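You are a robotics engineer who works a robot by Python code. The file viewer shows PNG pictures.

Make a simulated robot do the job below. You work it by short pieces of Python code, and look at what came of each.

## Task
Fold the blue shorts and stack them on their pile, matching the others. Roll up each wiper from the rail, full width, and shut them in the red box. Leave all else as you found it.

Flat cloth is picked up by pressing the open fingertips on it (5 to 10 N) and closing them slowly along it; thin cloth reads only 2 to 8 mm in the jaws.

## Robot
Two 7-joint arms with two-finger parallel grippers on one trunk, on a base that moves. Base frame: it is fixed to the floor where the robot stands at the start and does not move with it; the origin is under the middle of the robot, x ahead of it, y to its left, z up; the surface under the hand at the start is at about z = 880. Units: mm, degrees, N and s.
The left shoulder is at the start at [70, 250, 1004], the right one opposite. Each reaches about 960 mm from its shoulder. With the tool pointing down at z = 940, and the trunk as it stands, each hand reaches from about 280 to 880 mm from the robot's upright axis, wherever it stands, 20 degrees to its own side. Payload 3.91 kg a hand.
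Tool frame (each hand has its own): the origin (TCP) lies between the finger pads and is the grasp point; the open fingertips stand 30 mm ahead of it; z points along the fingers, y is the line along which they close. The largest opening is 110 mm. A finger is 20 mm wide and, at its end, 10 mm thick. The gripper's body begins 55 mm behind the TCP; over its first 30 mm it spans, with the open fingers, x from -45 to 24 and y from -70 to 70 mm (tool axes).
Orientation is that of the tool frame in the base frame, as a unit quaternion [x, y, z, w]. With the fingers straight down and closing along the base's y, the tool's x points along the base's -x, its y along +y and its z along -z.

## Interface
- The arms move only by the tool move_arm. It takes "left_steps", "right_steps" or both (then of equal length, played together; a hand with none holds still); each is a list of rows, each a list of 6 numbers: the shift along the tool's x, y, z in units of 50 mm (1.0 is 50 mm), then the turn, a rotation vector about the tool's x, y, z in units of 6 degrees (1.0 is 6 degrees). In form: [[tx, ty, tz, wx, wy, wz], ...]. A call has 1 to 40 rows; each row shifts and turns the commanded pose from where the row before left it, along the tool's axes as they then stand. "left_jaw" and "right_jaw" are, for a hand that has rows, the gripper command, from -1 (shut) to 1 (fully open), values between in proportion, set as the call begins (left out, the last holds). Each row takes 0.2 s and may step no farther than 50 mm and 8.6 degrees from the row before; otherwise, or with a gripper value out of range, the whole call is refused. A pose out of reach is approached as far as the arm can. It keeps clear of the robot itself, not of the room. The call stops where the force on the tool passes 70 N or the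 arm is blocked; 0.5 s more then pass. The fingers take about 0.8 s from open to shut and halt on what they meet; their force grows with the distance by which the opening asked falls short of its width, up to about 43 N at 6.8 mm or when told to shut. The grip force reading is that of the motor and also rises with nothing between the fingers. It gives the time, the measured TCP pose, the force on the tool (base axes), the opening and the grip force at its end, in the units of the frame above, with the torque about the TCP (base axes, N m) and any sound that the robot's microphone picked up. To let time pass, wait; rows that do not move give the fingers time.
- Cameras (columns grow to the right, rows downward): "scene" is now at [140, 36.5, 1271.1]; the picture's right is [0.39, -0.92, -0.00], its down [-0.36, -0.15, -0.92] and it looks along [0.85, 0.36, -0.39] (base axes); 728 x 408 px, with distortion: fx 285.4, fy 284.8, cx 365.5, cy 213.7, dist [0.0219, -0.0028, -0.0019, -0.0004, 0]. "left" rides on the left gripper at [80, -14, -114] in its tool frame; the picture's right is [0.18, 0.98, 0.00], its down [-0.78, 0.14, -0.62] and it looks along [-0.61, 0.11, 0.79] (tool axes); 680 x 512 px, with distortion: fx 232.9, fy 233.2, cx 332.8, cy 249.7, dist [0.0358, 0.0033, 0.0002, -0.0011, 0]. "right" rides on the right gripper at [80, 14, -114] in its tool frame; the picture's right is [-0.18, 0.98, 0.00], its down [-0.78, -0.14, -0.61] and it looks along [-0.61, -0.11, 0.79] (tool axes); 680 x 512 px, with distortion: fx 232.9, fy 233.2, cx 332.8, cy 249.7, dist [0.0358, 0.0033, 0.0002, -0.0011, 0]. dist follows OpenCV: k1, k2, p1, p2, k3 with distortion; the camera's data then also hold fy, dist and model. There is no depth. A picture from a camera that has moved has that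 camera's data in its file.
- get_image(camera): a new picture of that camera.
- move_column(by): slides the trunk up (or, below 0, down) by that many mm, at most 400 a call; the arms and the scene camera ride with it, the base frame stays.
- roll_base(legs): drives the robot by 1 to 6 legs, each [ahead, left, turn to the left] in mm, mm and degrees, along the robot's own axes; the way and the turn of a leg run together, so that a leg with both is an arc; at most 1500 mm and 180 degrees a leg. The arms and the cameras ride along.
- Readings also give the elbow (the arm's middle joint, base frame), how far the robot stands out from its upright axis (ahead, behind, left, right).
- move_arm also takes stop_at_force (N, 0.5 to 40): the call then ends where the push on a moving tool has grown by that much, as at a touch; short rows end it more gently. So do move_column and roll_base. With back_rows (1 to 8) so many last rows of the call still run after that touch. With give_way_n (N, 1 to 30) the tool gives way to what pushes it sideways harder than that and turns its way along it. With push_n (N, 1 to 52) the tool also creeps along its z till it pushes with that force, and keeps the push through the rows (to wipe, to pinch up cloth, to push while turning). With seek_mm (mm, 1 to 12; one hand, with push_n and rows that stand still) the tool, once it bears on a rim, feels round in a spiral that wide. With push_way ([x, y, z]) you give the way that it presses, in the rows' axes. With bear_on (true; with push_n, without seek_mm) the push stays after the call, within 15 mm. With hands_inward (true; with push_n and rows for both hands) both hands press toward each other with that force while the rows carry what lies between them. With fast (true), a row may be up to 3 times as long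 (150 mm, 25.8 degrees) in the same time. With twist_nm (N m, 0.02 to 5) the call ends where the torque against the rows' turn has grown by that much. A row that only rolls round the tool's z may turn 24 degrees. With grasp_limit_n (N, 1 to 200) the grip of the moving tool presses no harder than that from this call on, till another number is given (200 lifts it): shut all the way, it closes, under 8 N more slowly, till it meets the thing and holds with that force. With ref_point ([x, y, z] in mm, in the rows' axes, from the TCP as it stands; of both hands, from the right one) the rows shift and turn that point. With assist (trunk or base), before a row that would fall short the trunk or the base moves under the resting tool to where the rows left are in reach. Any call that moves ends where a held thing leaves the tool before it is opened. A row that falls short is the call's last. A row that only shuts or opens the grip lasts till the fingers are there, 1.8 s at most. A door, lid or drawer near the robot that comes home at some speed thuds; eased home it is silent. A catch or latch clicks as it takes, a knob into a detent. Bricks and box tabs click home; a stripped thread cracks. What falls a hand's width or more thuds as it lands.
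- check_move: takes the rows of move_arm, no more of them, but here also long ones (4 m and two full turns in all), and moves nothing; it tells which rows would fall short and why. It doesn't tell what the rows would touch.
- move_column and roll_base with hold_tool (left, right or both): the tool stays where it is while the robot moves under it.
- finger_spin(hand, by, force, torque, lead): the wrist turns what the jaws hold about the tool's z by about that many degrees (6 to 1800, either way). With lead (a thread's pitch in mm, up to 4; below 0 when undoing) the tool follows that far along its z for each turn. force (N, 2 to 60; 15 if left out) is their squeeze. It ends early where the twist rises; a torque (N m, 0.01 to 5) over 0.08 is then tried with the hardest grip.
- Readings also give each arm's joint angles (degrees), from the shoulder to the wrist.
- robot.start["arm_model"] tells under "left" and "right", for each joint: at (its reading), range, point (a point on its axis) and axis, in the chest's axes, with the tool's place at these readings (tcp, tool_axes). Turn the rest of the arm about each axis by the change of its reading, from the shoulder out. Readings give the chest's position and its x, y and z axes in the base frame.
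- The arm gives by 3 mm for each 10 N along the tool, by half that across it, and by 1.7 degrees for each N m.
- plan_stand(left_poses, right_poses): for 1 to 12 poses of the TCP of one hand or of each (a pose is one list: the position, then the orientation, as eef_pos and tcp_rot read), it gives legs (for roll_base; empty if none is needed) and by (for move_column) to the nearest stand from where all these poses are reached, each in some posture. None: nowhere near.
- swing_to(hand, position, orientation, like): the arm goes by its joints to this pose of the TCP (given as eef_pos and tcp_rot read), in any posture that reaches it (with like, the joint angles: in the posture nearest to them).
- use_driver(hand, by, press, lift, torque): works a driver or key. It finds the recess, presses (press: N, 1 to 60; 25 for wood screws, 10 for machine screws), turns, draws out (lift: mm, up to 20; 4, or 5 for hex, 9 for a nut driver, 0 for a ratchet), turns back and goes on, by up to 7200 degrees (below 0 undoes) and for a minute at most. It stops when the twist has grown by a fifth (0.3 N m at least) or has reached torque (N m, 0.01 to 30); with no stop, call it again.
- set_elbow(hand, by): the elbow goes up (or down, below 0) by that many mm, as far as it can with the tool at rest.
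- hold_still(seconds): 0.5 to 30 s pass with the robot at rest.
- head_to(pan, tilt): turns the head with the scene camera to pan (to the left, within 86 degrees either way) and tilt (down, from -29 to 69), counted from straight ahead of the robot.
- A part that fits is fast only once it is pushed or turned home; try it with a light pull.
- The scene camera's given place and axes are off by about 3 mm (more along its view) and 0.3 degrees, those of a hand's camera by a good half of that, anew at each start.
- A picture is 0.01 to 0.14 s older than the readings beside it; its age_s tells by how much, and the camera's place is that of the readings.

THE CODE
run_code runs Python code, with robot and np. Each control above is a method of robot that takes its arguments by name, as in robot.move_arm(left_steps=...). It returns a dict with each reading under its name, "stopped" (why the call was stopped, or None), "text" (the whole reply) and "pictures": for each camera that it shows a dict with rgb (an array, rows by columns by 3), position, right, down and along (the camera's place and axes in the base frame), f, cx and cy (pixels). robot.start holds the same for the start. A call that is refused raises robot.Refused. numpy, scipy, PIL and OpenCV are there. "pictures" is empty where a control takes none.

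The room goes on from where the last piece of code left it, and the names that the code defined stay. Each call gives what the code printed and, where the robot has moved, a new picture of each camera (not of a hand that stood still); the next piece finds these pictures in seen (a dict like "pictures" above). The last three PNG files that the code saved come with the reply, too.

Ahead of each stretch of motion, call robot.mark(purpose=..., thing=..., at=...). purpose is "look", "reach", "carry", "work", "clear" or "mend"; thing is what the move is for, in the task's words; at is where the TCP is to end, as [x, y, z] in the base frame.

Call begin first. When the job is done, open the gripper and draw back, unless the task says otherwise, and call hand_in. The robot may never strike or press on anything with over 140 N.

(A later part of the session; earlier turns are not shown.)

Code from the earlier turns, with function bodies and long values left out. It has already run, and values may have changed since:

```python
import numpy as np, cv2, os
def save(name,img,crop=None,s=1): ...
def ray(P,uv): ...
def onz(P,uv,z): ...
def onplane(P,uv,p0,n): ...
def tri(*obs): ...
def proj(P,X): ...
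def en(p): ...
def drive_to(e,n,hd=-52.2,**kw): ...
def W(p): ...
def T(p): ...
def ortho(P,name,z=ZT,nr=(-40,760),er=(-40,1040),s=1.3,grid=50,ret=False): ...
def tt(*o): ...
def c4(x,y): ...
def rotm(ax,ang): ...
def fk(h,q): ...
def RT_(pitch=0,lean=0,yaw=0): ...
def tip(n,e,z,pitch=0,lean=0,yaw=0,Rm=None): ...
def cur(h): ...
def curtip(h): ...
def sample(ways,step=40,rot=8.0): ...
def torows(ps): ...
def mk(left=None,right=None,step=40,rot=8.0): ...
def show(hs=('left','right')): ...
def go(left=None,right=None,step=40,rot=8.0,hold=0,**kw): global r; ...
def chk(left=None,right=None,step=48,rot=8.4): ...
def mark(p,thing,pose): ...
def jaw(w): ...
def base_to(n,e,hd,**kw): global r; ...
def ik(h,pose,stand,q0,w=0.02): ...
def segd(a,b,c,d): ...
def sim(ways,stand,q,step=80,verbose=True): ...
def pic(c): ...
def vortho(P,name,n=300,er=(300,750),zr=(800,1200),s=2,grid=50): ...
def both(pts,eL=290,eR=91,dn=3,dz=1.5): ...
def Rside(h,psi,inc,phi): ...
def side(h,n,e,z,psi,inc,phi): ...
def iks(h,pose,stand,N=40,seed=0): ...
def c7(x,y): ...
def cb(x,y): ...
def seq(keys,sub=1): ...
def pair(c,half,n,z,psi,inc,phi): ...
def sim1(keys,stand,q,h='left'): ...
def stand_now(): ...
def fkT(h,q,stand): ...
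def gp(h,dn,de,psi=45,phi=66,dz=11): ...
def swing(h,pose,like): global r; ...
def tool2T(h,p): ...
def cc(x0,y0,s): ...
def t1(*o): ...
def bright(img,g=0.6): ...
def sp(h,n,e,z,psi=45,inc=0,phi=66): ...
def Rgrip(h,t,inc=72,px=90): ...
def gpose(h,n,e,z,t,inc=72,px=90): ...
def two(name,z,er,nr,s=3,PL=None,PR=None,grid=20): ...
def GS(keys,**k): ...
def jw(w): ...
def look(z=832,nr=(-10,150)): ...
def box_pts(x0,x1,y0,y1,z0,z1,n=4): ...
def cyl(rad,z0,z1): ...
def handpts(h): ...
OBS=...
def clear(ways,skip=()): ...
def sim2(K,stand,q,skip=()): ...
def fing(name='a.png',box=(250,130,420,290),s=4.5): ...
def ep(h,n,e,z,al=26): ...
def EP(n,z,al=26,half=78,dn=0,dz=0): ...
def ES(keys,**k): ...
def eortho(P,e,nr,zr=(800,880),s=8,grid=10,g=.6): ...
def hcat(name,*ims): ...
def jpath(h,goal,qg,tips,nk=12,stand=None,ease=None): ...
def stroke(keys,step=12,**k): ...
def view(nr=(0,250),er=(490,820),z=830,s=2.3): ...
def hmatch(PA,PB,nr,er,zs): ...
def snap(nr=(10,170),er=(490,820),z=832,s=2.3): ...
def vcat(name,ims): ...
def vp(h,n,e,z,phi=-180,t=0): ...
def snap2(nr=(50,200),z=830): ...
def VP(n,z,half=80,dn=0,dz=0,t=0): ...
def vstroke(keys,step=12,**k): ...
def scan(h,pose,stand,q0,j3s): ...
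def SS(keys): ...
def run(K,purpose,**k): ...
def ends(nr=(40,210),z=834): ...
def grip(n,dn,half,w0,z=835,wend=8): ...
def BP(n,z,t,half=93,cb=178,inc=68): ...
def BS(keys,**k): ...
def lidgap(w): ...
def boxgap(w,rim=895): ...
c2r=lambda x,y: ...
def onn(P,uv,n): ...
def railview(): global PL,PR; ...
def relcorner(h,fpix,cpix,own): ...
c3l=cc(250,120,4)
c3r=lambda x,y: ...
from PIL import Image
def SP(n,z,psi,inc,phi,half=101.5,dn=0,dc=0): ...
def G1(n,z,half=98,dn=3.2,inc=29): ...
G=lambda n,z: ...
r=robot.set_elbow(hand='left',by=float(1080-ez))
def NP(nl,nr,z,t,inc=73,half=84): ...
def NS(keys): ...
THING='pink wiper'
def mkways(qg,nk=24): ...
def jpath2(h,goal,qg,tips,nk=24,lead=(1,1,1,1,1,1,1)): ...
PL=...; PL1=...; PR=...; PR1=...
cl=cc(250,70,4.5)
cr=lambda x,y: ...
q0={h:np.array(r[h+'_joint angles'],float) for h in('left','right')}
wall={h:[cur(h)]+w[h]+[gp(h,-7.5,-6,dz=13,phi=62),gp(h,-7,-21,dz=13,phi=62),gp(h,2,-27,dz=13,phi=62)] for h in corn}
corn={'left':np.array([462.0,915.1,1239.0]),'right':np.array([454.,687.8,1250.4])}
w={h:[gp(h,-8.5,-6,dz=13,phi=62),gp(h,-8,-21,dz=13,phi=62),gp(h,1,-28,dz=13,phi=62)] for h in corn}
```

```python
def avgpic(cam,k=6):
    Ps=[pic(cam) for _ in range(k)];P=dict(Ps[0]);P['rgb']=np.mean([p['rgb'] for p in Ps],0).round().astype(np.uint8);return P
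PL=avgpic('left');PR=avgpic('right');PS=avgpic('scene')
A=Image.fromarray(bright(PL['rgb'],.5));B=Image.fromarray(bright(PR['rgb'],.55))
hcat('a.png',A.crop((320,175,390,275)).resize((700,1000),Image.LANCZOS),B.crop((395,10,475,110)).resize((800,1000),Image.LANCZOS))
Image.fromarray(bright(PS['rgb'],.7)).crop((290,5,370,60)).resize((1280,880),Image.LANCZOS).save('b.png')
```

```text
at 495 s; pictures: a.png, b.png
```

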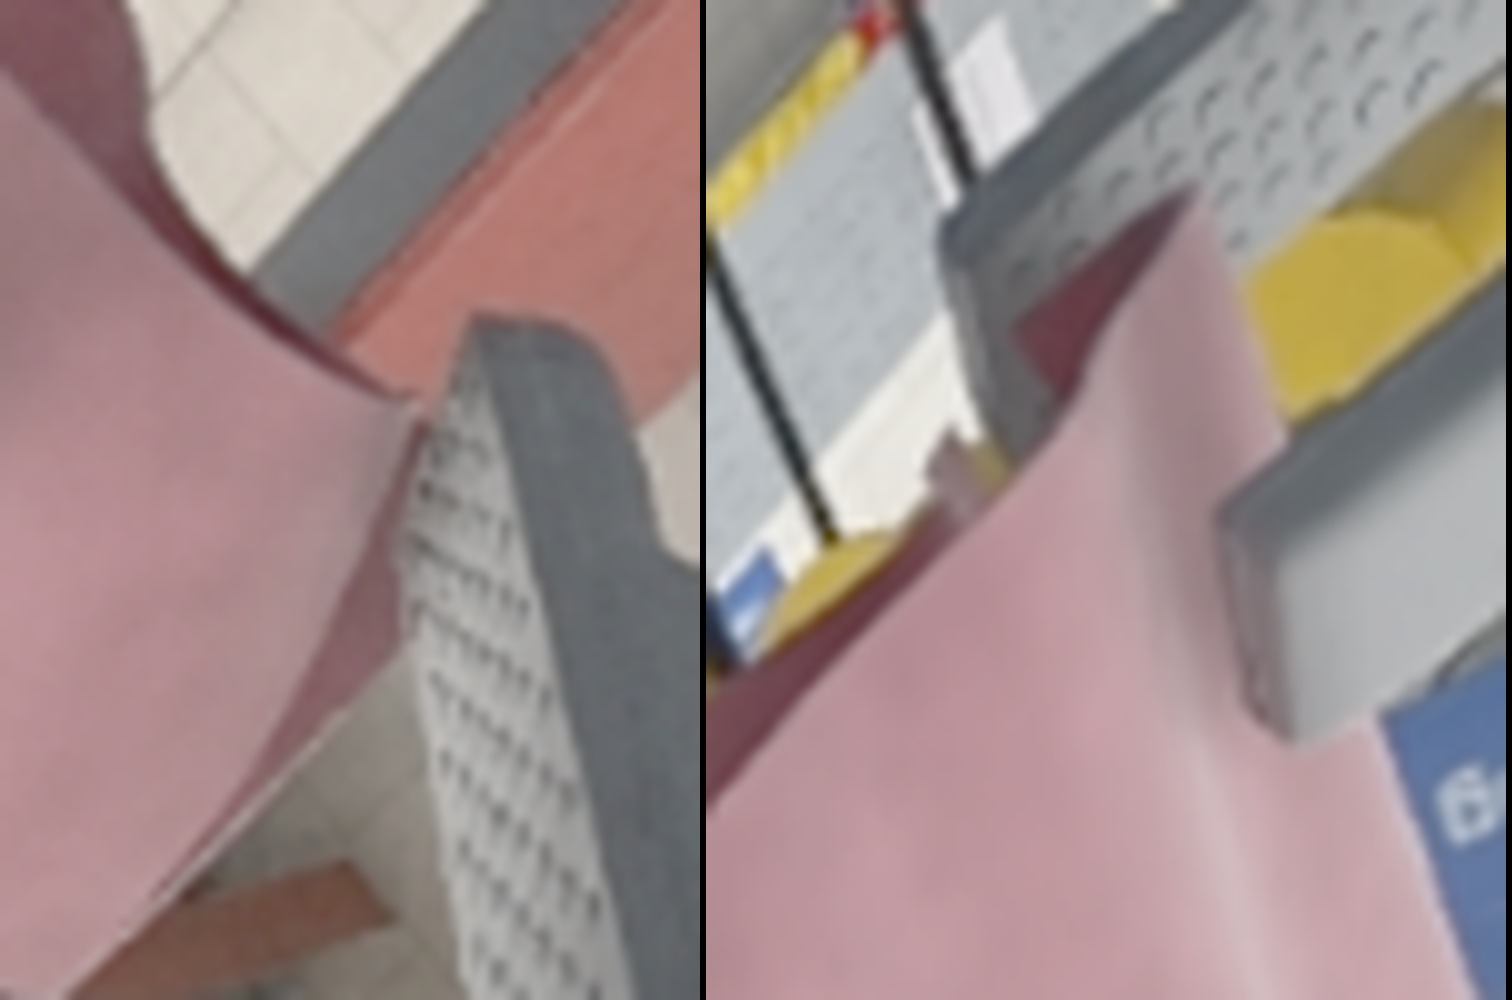

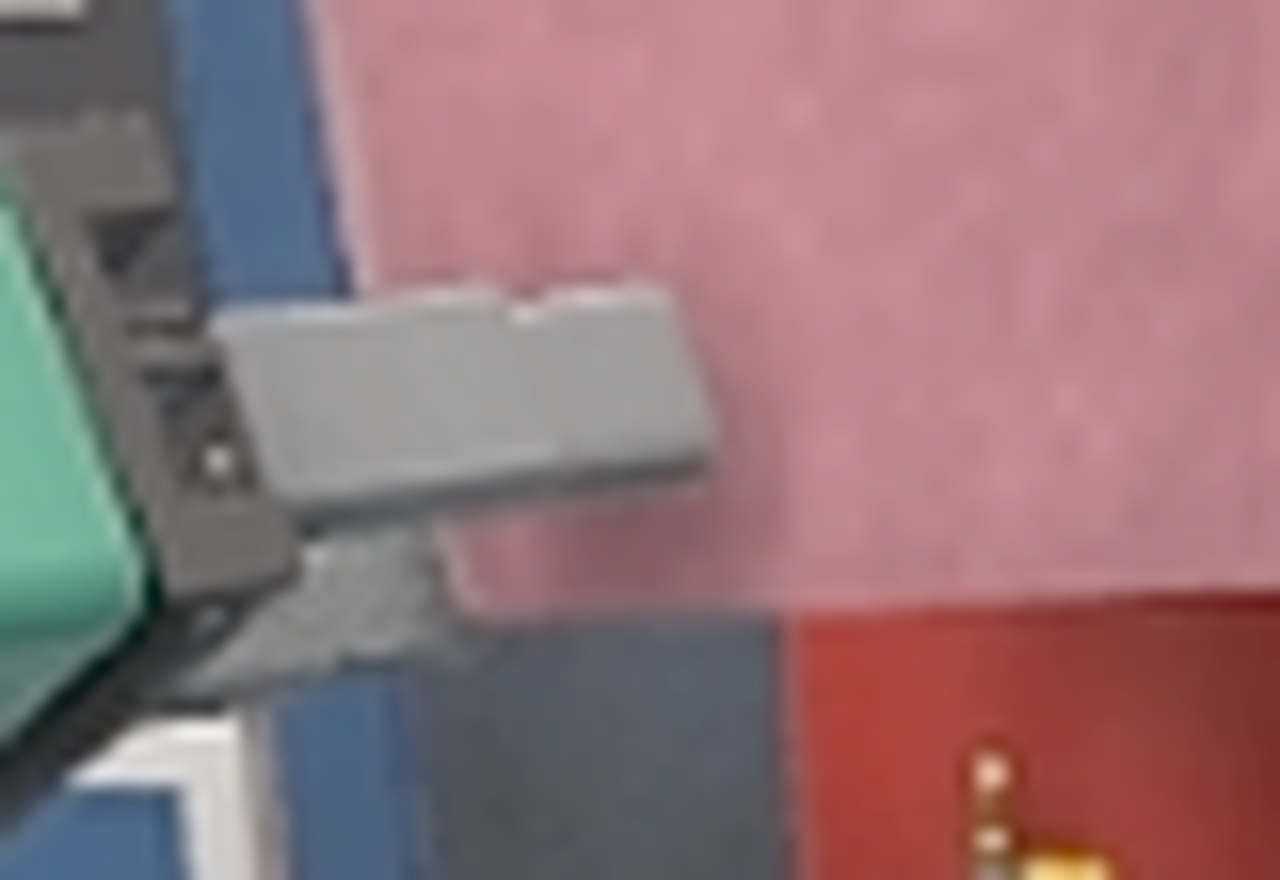

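```python
h='right';mark('reach',THING,gp(h,4,-19,dz=11,phi=62))
go(right=[gp(h,3,-23,dz=12,phi=62)],step=4,right_jaw=jaw(20))
go(right=[gp(h,4,-20,dz=11,phi=62)],step=4,hold=3,right_jaw=-1);show(('right',))
railview();import shutil;shutil.copy('b.png','u.png')
mark('work',THING,gp(h,-6,-27,dz=-12,phi=62))
go(right=[gp(h,-6,-27,dz=-12,phi=62)],step=7,hold=1);show();railview()
```

```text
right tip [ 456.6  708.6 1261.9] z [71. 71. -0.] y [-62.  62.  47.] F [ 0.4 -0.   0.4] w 1.9 g 42.8 elb [  28.  348. 1112.] q [  88   34  -63   77  -88   25 -161]
base [-387.5  806.1 1112.9] 0.4 t 497.1
  > left_mean force: [-0.27, 0.74, -1.33]
  > right_mean force: [0.07, -0.17, 0.47]
  > right joints allow a turn about the tool's z of: [360.0, -10.0]
left tip [ 462.5  888.  1252.3] z [ 71. -71.  -0.] y [ 63.  63. -47.] F [-0.8  0.3 -1.6] w 43.5 g 0.1 elb [  39. 1231. 1073.] q [  82   28  -51   75  -97   31 -162]
right tip [ 449.2  714.4 1238.1] z [71. 71. -0.] y [-63.  63.  46.] F [ 0.4 -0.2  0.6] w 1.9 g 42.7 elb [  23.  340. 1102.] q [  86   35  -64   80  -92   23 -158]
base [-387.5  806.1 1112.9] 0.4 t 498.4
  > right joints allow a turn about the tool's z of: [330.0, -10.0]
at 499 s; pictures: scene, right, u.png, a.png, b.png
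```

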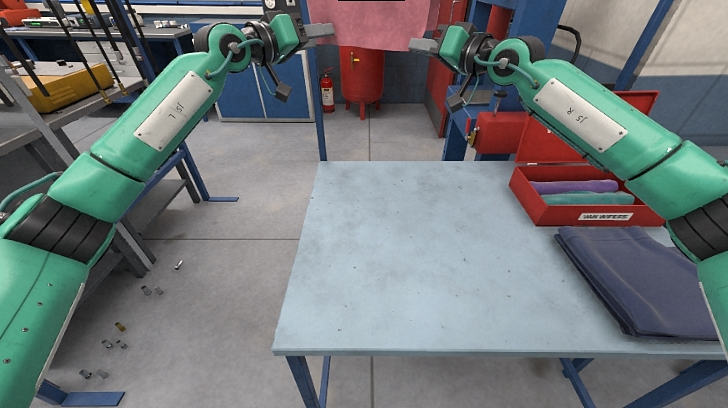

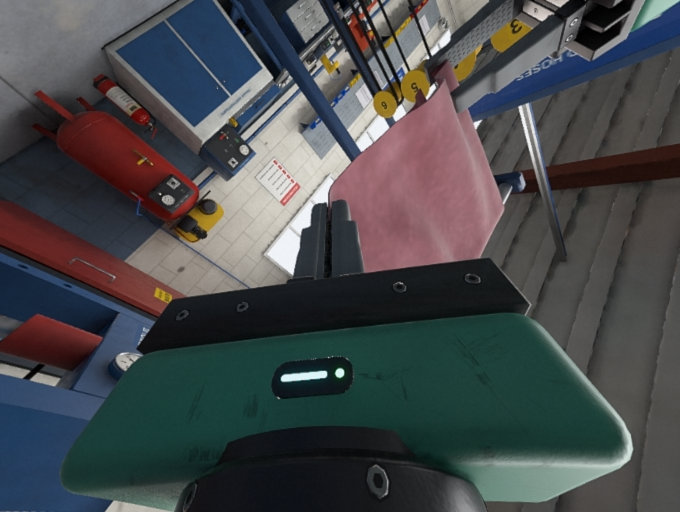

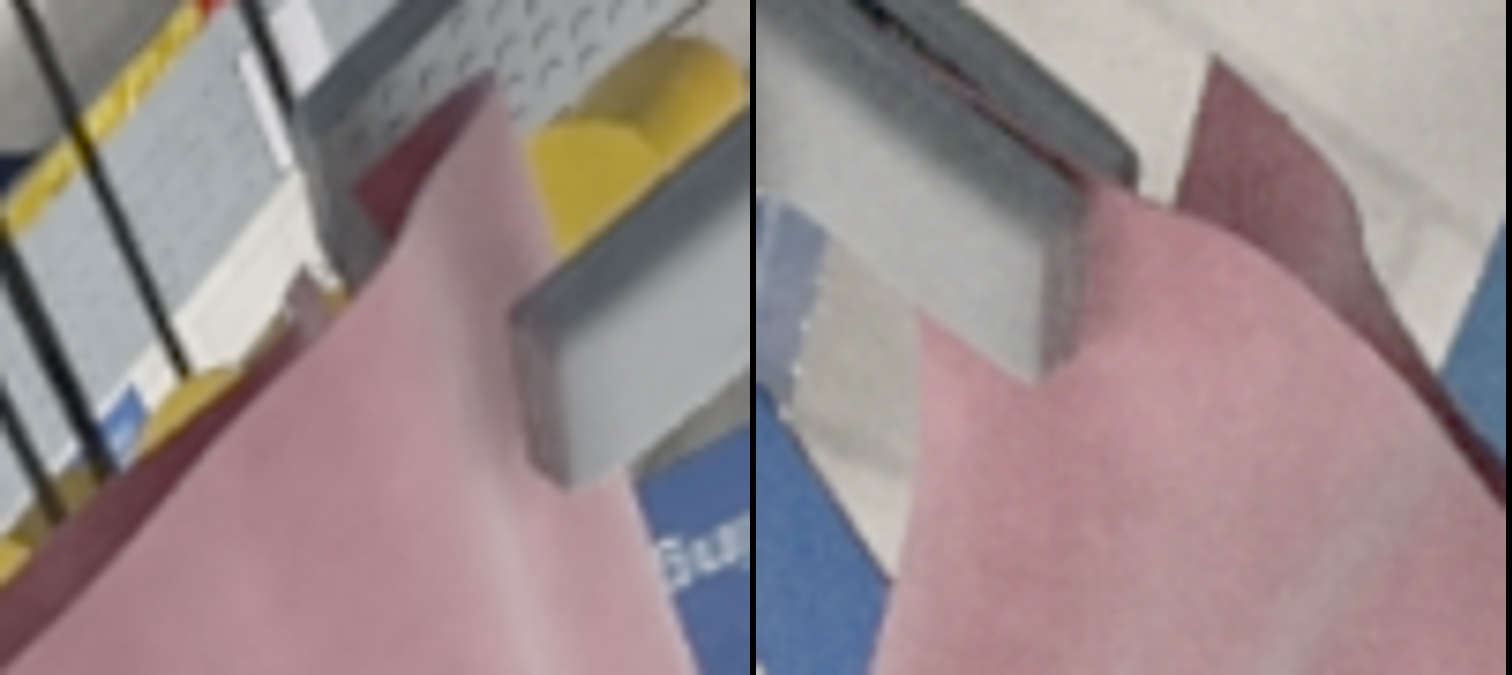

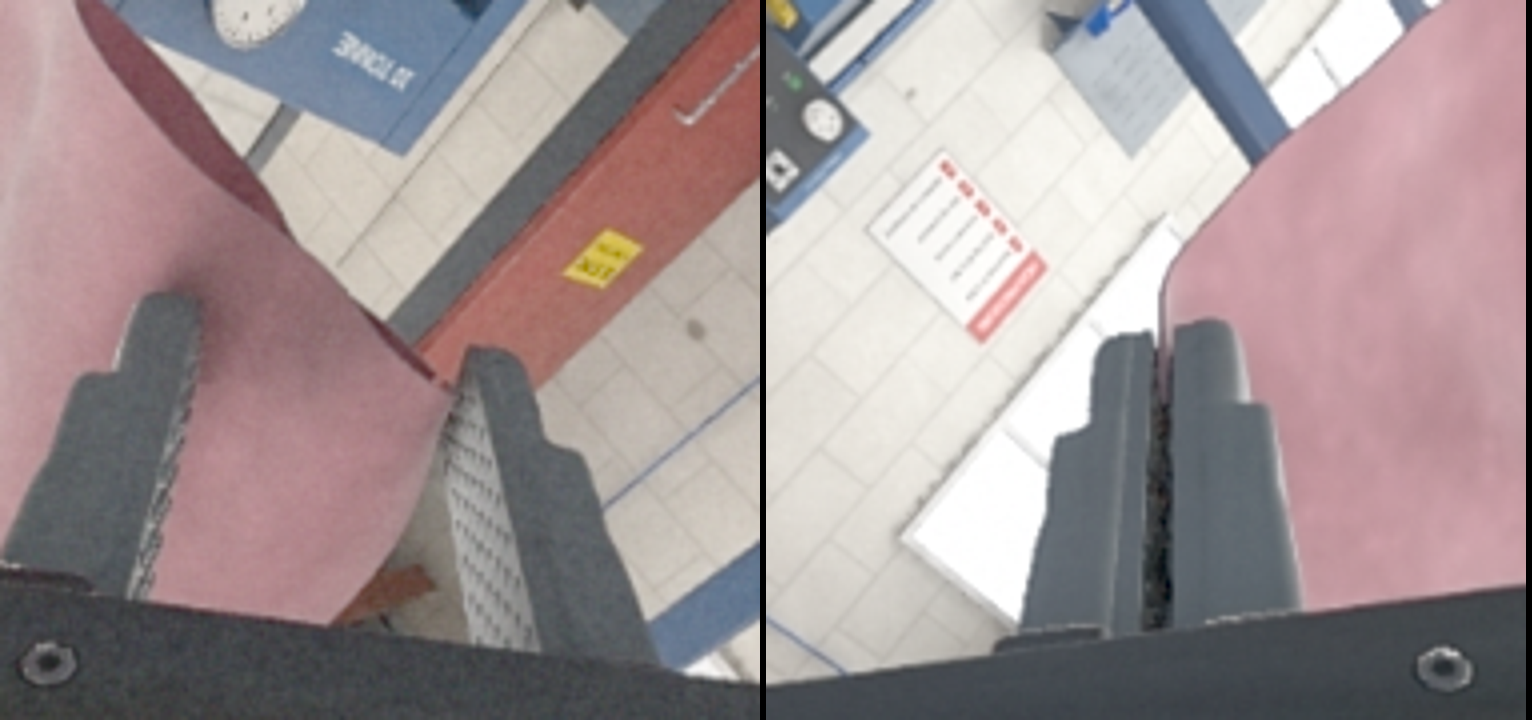

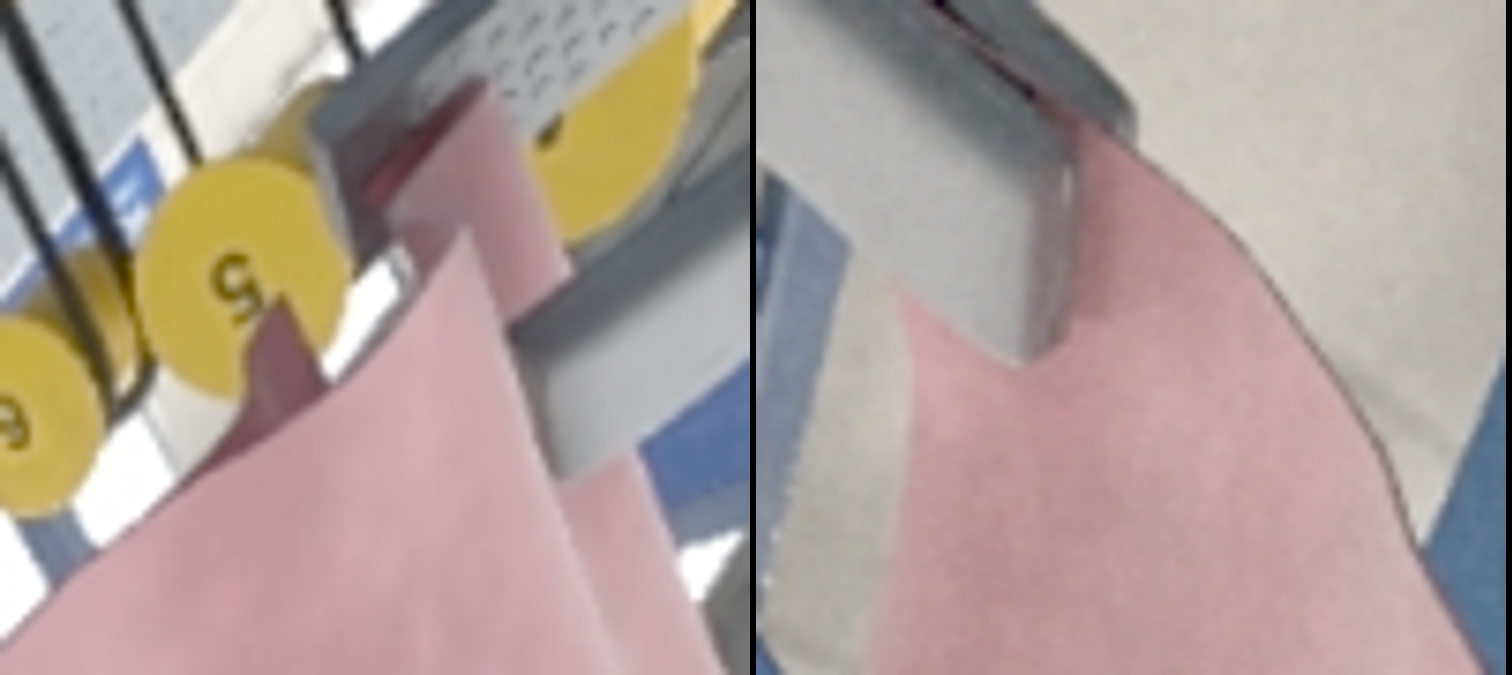

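```python
g=gp('left',-4,4,dz=10,phi=62);mark('mend',THING,g)
go(left=[g],step=9,hold=2);show(('left',));railview()
PS=pic('scene');Image.fromarray(bright(PS['rgb'],.7)).crop((280,0,460,70)).resize((1440,560),Image.LANCZOS).save('s.png')
```

```text
left tip [ 457.7  919.  1249.2] z [ 71. -71.   0.] y [ 62.  62. -47.] F [-0.6 -0.1 -1.6] w 43.5 g 0.0 elb [  28. 1250. 1066.] q [  80   31  -50   76  -93   32 -166]
base [-387.5  806.1 1112.9] 0.4 t 500.1
  > left_mean force: [-0.47, 0.53, -1.34]
  > right_mean force: [0.01, -0.27, 0.66]
  > left joints allow a turn about the tool's z of: [0.0, -340.0]
at 500 s; pictures: scene, left, a.png, b.png, s.png
```

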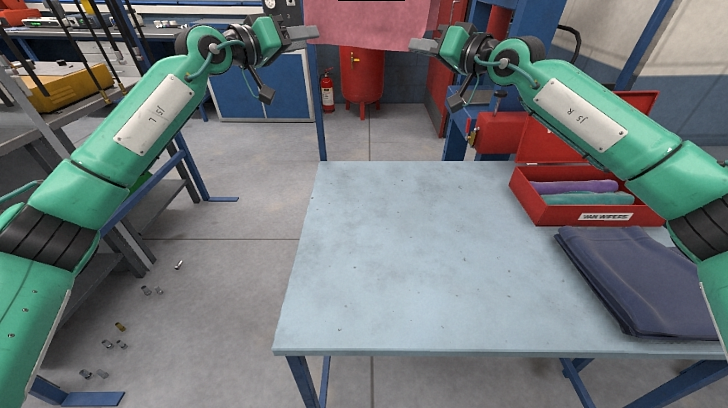

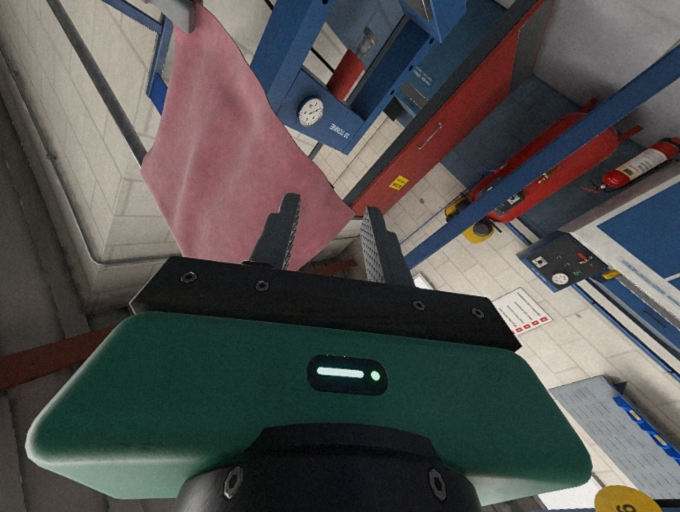

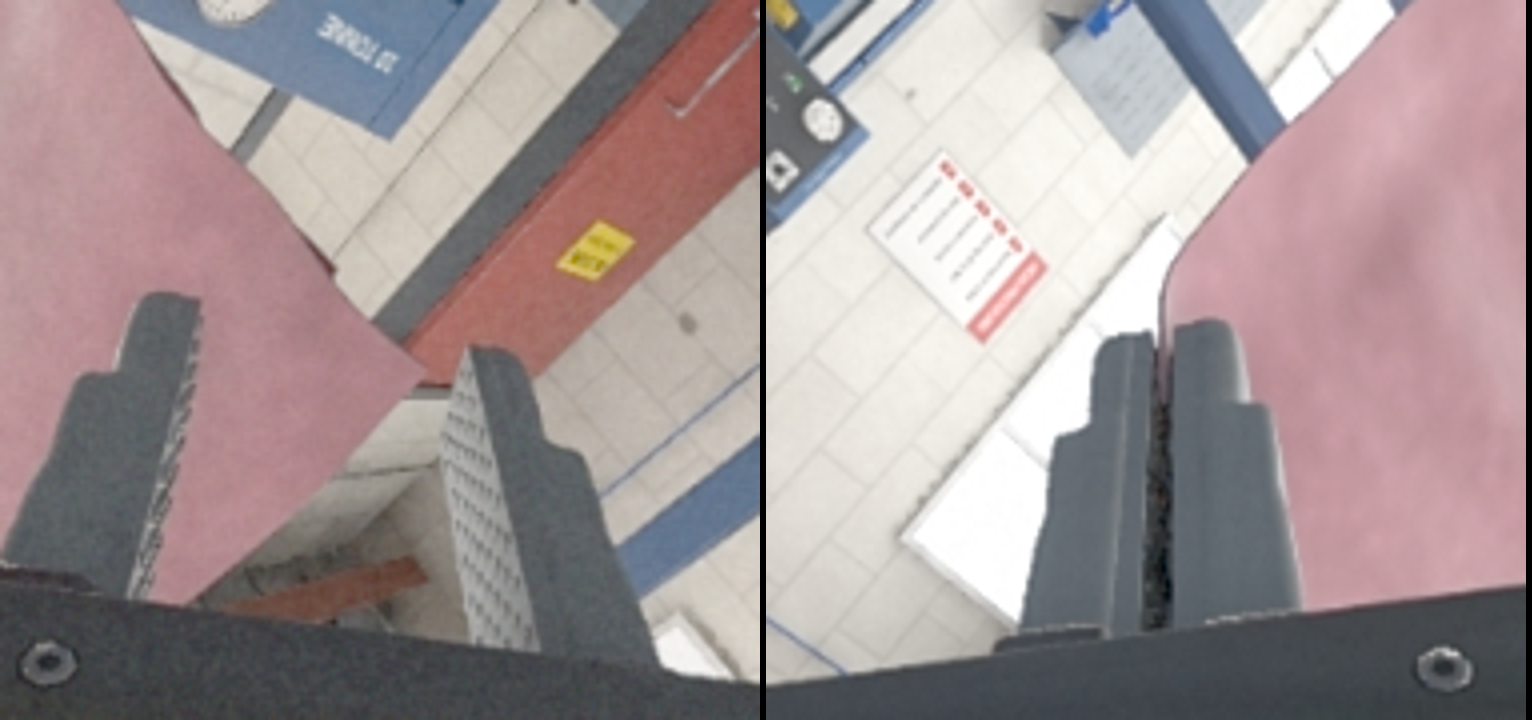

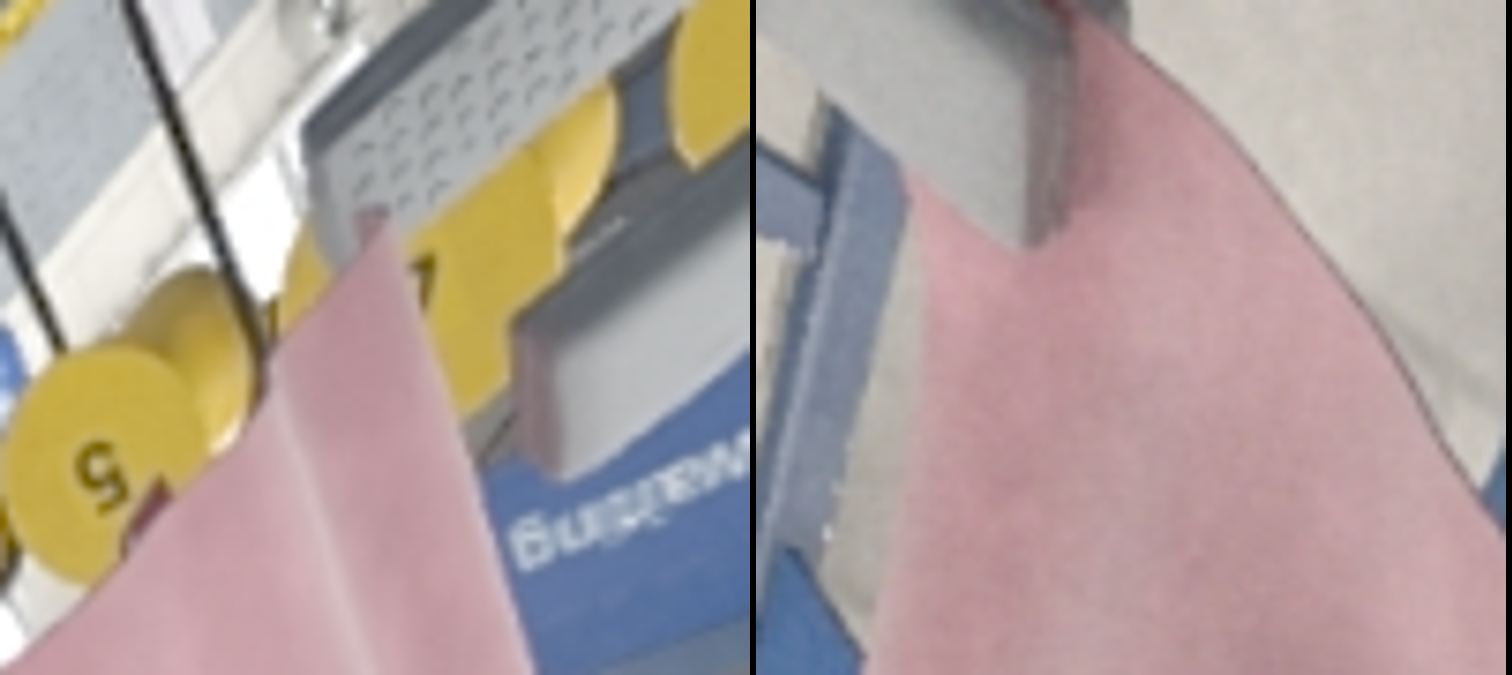

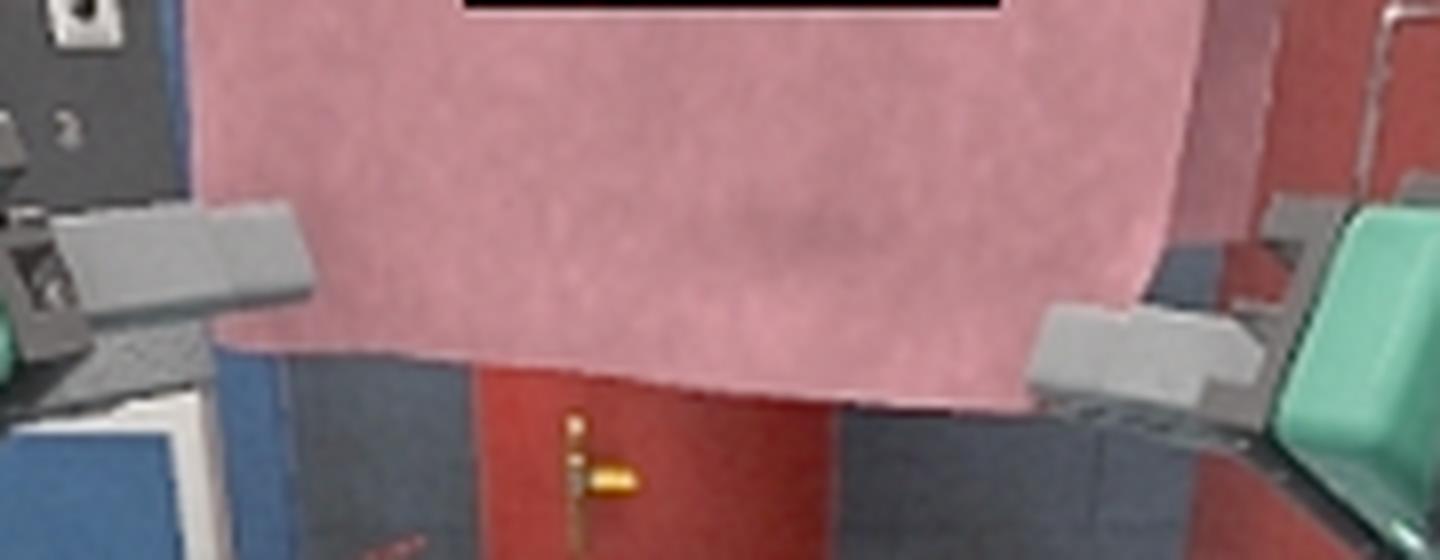

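```python
print(relcorner('left',[(322,152),(336,275)],[(388,218),(166,478)],[c3l(425,370),c3l(336,272)]))
```

```text
left offset [ 4.1 -6.5] rear fingertip [ 474.3  935.7 1236.6]
[(array([ 462.7,  927.6, 1239.4]), [2.6, 2.6]), (array([ 479.4,  892.9, 1245.6]), [1.0, 1.0])]
at 500 s; pictures: none, as the robot has not moved
```

```python
corn['left']=np.array([462.5,927.6,1238.8]);h='left'
mark('reach',THING,gp(h,4,-21,dz=11,phi=62))
go(left=[gp(h,-5,-21,dz=13,phi=62),gp(h,1,-28,dz=13,phi=62)],step=7)
railview();shutil.copy('b.png','u.png')
go(left=[gp(h,3,-24,dz=12,phi=62)],step=4,left_jaw=jaw(20))
go(left=[gp(h,4,-21,dz=11,phi=62)],step=4,hold=3,left_jaw=-1);show();railview()
```

```text
left tip [ 466.5  906.1 1250. ] z [ 71. -71.   0.] y [ 63.  62. -47.] F [-0.7 -1.  -1.3] w 2.7 g 6.9 elb [  36. 1238. 1069.] q [  81   29  -50   74  -93   32 -166]
right tip [ 449.2  714.8 1237.7] z [71. 71. -0.] y [-62.  63.  46.] F [0.1 0.5 0.4] w 1.9 g 43.2 elb [  23.  341. 1101.] q [  86   35  -64   80  -92   23 -158]
base [-387.5  806.1 1112.9] 0.4 t 503.6
  > left_mean force: [-1.27, -0.1, -1.23]
  > right_mean force: [0.63, 0.37, 0.44]
  > left joints allow a turn about the tool's z of: [0.0, -360.0]
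at 504 s; pictures: scene, left, u.png, a.png, b.png
```

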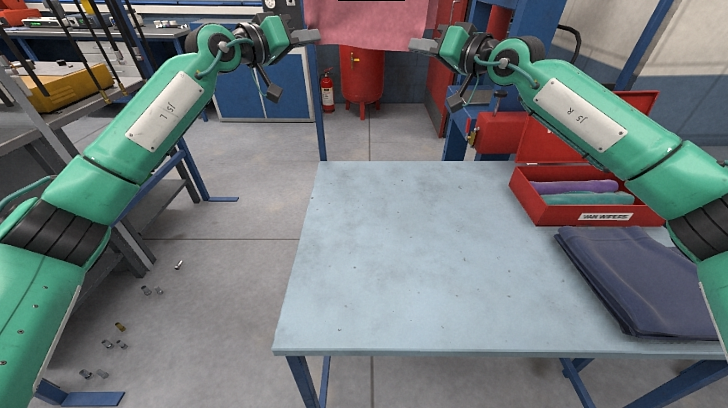

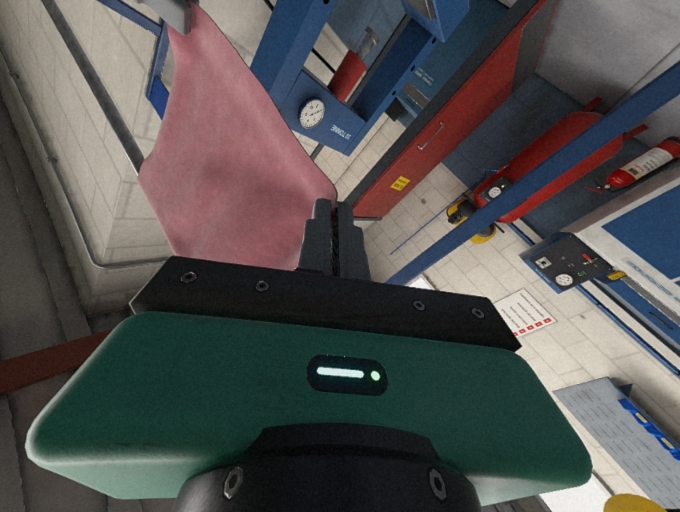

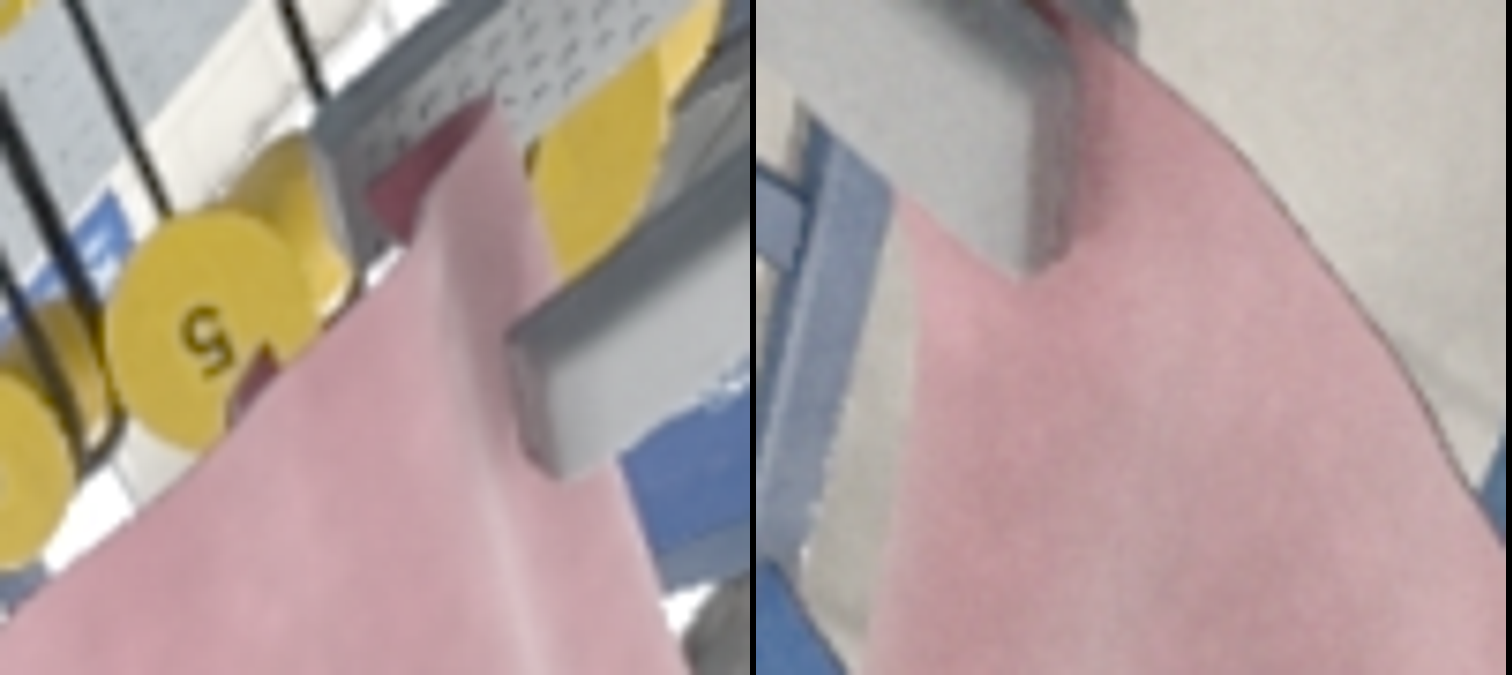

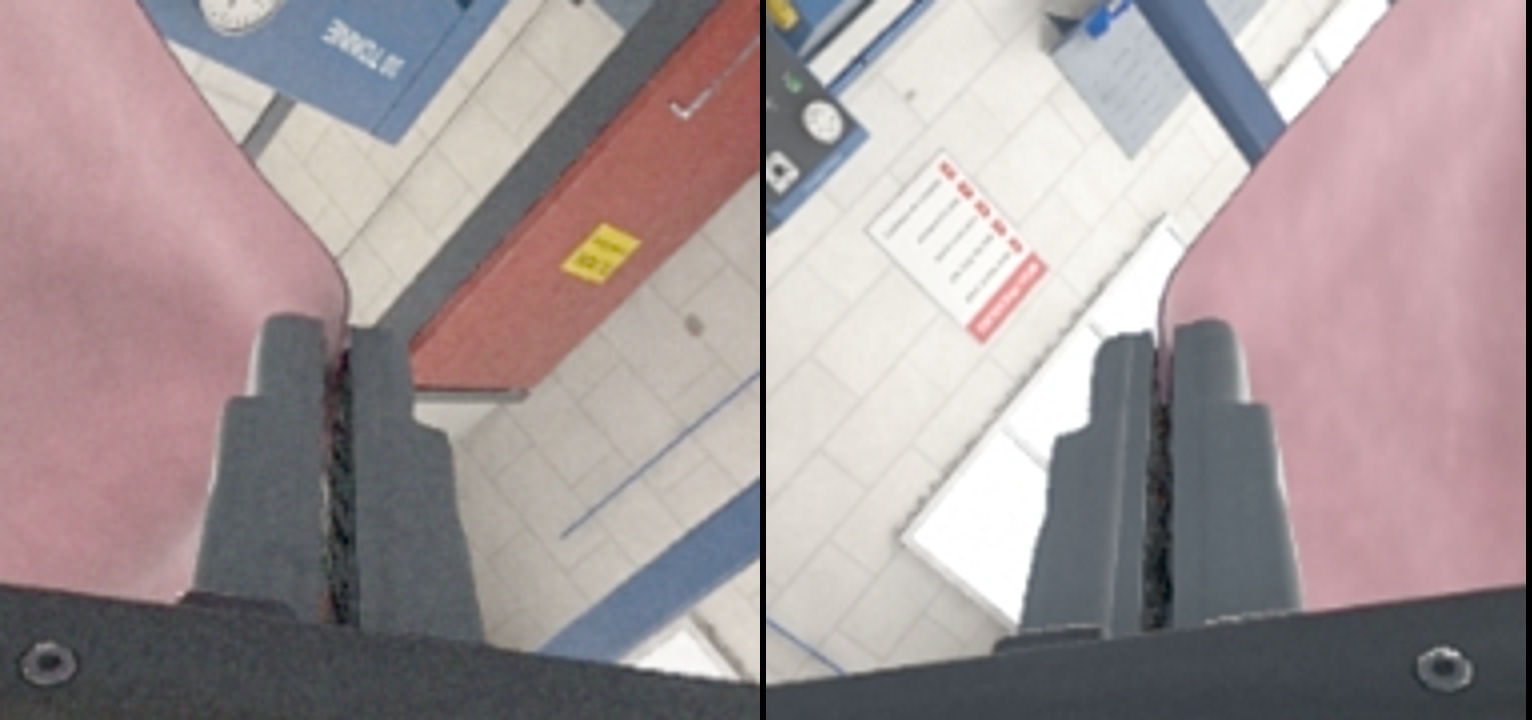

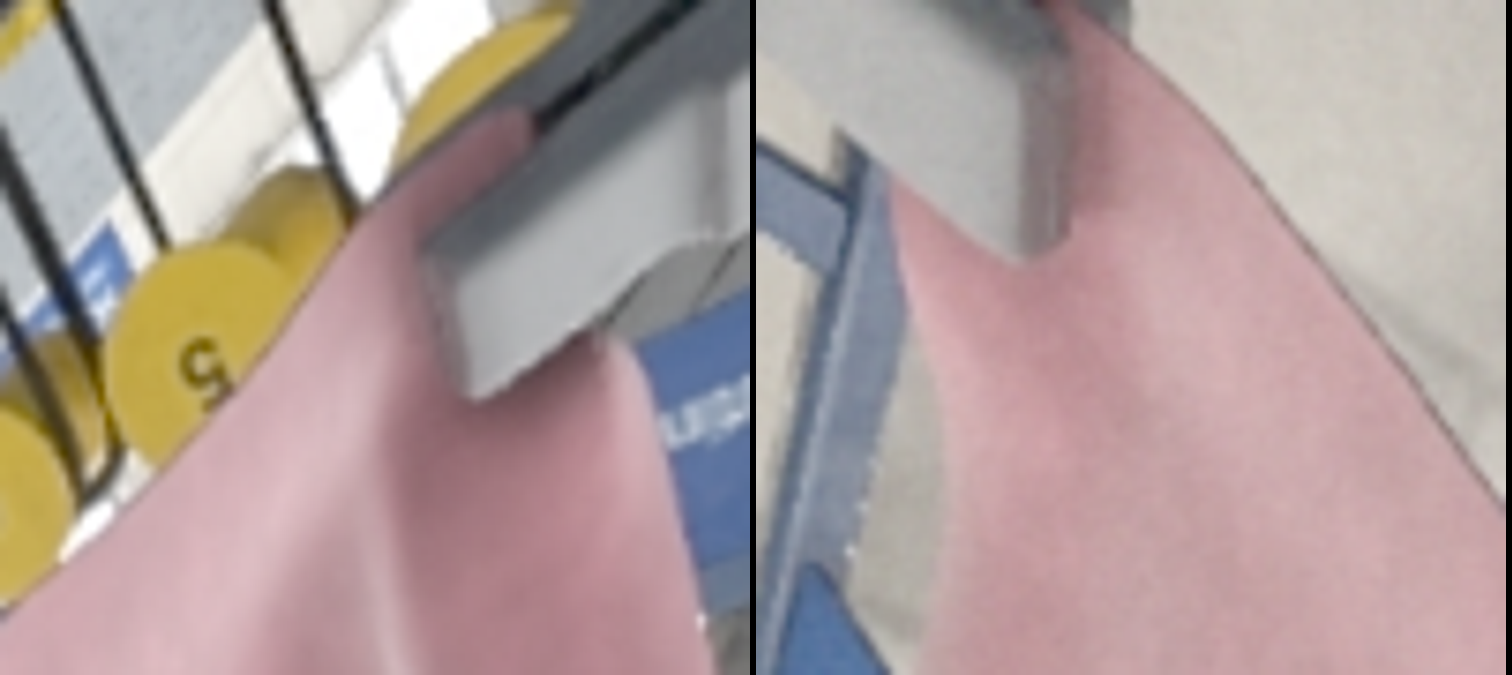

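```python
OBS.pop('pink',None)
S=stand_now();q0={h:np.array(r[h+'_joint angles'],float) for h in('left','right')}
c=806
KA=[(810.4,96,457.8,1244,45,0,62),(808,96.5,420,1250,32,0,42),(c,98.5,370,1256,12,0,5),(c,100.5,342,1258,0,0,-65),(c,101,325,1260,0,0,-150),(c,102,300,1268,0,0,-215),(c,102,248,1280,0,0,-265),(c,102,195,1290,0,0,-285)]
q1=sim(seq(KA),S,q0,step=30)
LA=[KA[-1],(c,103,290,1262,0,-1,-292),(c,103,350,1238,0,-2,-302),(c,103,392,1222,0,-1,-316),(c,103,412,1203,0,0,-328),(c,103,396,1182,0,0,-331),(c,103,352,1140,0,1,-336),(c,103,290,1080,0,3,-342),(c,103,205,998,0,5,-352)]
q2=sim(seq(LA),S,q1,step=30)
for ps in(14,17,20,23):
    LB=[LA[-1],(c,102.5,130,920,ps*.3,12,-374),(c,101.5,88,872,ps*.7,23,-402),(c,101,68,846,ps,30,-425),(c,101,68,843,ps,30,-455)]
    print(ps);q3=sim(seq(LB[:4]),S,q2,step=15);q4=sim(seq(LB[3:]),S,q3,step=10)
KG=[(46,834,0,30,-90,98,0),(22,836,0,30,-90,98,0),(45,868,0,22,-125,98,0),(85,900,0,14,-195,98,0),(112,918,0,9,-265,98,0),(120,912,3,12,-320,98,0),(112,885,11,22,-380,98,0),(103,850,20,30,-425,98,0)]
q={h:np.array([63,59,-84,114,-56,37,-65.]) for h in q0}
for i in range(1,len(KG)): q=sim(SS(KG[i-1:i+1]),S,q,step=20)
```

```text
err 0.0 clear 183 ('left', array([113,  53, -96,  96,   5,  48, 120]), array([ -81., 1363., 1214.])) ('right', array([ 122,   53, -108,   97,   14,   48,  113]), array([ -88.,  250., 1245.]))
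err 0.0 clear 254 ('left', array([  97,   52, -114,   98,   13,   46,  151]), array([ -58., 1360., 1137.])) ('right', array([ 104,   50, -125,   99,   23,   47,  143]), array([ -48.,  259., 1169.]))
14
err 0.0 clear 220 ('left', array([ 108,   54, -143,  128,   56,    6,  172]), array([ -79., 1371., 1177.])) ('right', array([ 107,   55, -141,  129,   56,    5,  172]), array([ -78.,  235., 1170.]))
err 6.0 clear 220 ('left', array([ 111,   51, -147,  129,   87,    9,  172]), array([ -68., 1358., 1193.])) ('right', array([ 111,   51, -147,  129,   87,    9,  172]), array([ -64.,  250., 1190.]))
17
err 0.0 clear 218 ('left', array([ 101,   58, -133,  129,   55,   -1,  172]), array([ -98., 1389., 1143.])) ('right', array([  99,   60, -131,  130,   54,   -2,  172]), array([ -97.,  218., 1136.]))
err 0.1 clear 218 ('left', array([  96,   60, -128,  129,   83,   -3,  172]), array([-106., 1395., 1125.])) ('right', array([  86,   64, -116,  130,   81,   -9,  172]), array([-118.,  205., 1092.]))
20
err 0.0 clear 215 ('left', array([  91,   62, -122,  131,   53,   -7,  172]), array([-118., 1402., 1107.])) ('right', array([  89,   64, -119,  132,   53,   -9,  172]), array([-116.,  206., 1099.]))
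err 0.1 clear 215 ('left', array([ 51,  65, -76, 131,  75, -24, 172]), array([-170., 1410., 1001.])) ('right', array([ 44,  65, -68, 131,  74, -27, 172]), array([-174.,  202.,  983.]))
23
err 0.0 clear 211 ('left', array([  78,   65, -107,  132,   51,  -14,  172]), array([-137., 1410., 1069.])) ('right', array([  75,   66, -104,  133,   51,  -15,  172]), array([-136.,  199., 1062.]))
err 0.1 clear 211 ('left', array([ 26,  59, -48, 132,  69, -37, 172]), array([-210., 1391.,  924.])) ('right', array([ 22,  58, -43, 133,  68, -39, 172]), array([-211.,  224.,  912.]))
err 0.0 clear 219 ('left', array([ 62,  65, -89, 127, -65,  30, -58]), array([-153., 1410., 1028.])) ('right', array([ 62,  66, -89, 128, -66,  30, -57]), array([-148.,  199., 1029.]))
err 0.0 clear 219 ('left', array([ 63,  65, -87, 124, -46,  31, -40]), array([-153., 1411., 1030.])) ('right', array([ 62,  66, -87, 124, -46,  30, -39]), array([-149.,  199., 1031.]))
err 0.0 clear 231 ('left', array([ 71,  63, -94, 117, -21,  33,  11]), array([-130., 1403., 1049.])) ('right', array([ 71,  64, -94, 118, -21,  32,  11]), array([-127.,  206., 1049.]))
err 0.0 clear 240 ('left', array([  82,   60, -106,  112,   -1,   36,   64]), array([-105., 1393., 1080.])) ('right', array([  82,   61, -106,  113,   -1,   35,   64]), array([-102.,  216., 1079.]))
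err 0.0 clear 241 ('left', array([  95,   57, -122,  113,   12,   32,  109]), array([ -89., 1384., 1125.])) ('right', array([  95,   58, -122,  114,   12,   31,  109]), array([ -86.,  225., 1123.]))
err 0.0 clear 228 ('left', array([ 109,   53, -139,  120,   34,   18,  152]), array([ -76., 1368., 1181.])) ('right', array([ 109,   54, -139,  121,   33,   17,  152]), array([ -73.,  240., 1178.]))
err 0.0 clear 209 ('left', array([  99,   57, -129,  126,   58,   -2,  172]), array([ -88., 1382., 1139.])) ('right', array([  97,   58, -127,  127,   58,   -4,  172]), array([ -86.,  224., 1131.]))
at 504 s; pictures: none, as the robot has not moved
```

```python
w={h:v[1:] for h,v in seq(KA[:3]).items()}
mark('work',THING,w['left'][-1]);go(**w,step=25,rot=8);show()
PS=pic('scene');Image.fromarray(PS['rgb']).crop((240,0,500,110)).resize((1300,550),Image.BICUBIC).save('s.png')
if max(np.abs(r['left_ft_force']).max(),np.abs(r['right_ft_force']).max())<4:
    w={h:v[1:] for h,v in seq(KA[2:5]).items()}
    mark('work',THING,w['left'][-1]);go(**w,step=25,rot=8.3);show();fing()
```

```text
left tip [ 369.4  903.9 1256.2] z [ 21. -98.   0.] y [   9.    2. -100.] F [-0.3 -1.  -1.8] w 2.7 g 7.2 elb [  34. 1238. 1053.] q [  78   29  -40   70  -55   60 -143]
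right tip [ 369.6  707.5 1255.9] z [20. 98. -0.] y [ -9.   2. 100.] F [0.5 0.8 0.2] w 1.9 g 42.6 elb [  28.  352. 1078.] q [  82   33  -50   70  -45   56 -147]
base [-387.5  806.  1113.3] 0.4 t 506.0
  > left joints allow a turn about the tool's z of: [30.0, -360.0]
  > right joints allow a turn about the tool's z of: [360.0, -30.0]
left tip [ 324.9  906.3 1259.9] z [   0. -100.    0.] y [-50.  -0.  87.] F [ 0.1 -5.  -1.7] w 3.0 g 7.3 elb [  13. 1281. 1120.] q [ 90  37 -65  69 -23  62  -4]
right tip [ 324.5  706.2 1260.1] z [  0. 100.   1.] y [ 50.   0. -87.] F [0.4 3.  0.4] w 1.9 g 43.3 elb [   6.  319. 1153.] q [ 96  39 -77  70 -11  60 -10]
base [-387.5  806.1 1112.5] 0.4 t 510.5
  > left joints allow a turn about the tool's z of: [180.0, -210.0]
  > right joints allow a turn about the tool's z of: [210.0, -180.0]
at 511 s; pictures: scene, right, left, s.png, a.png
```

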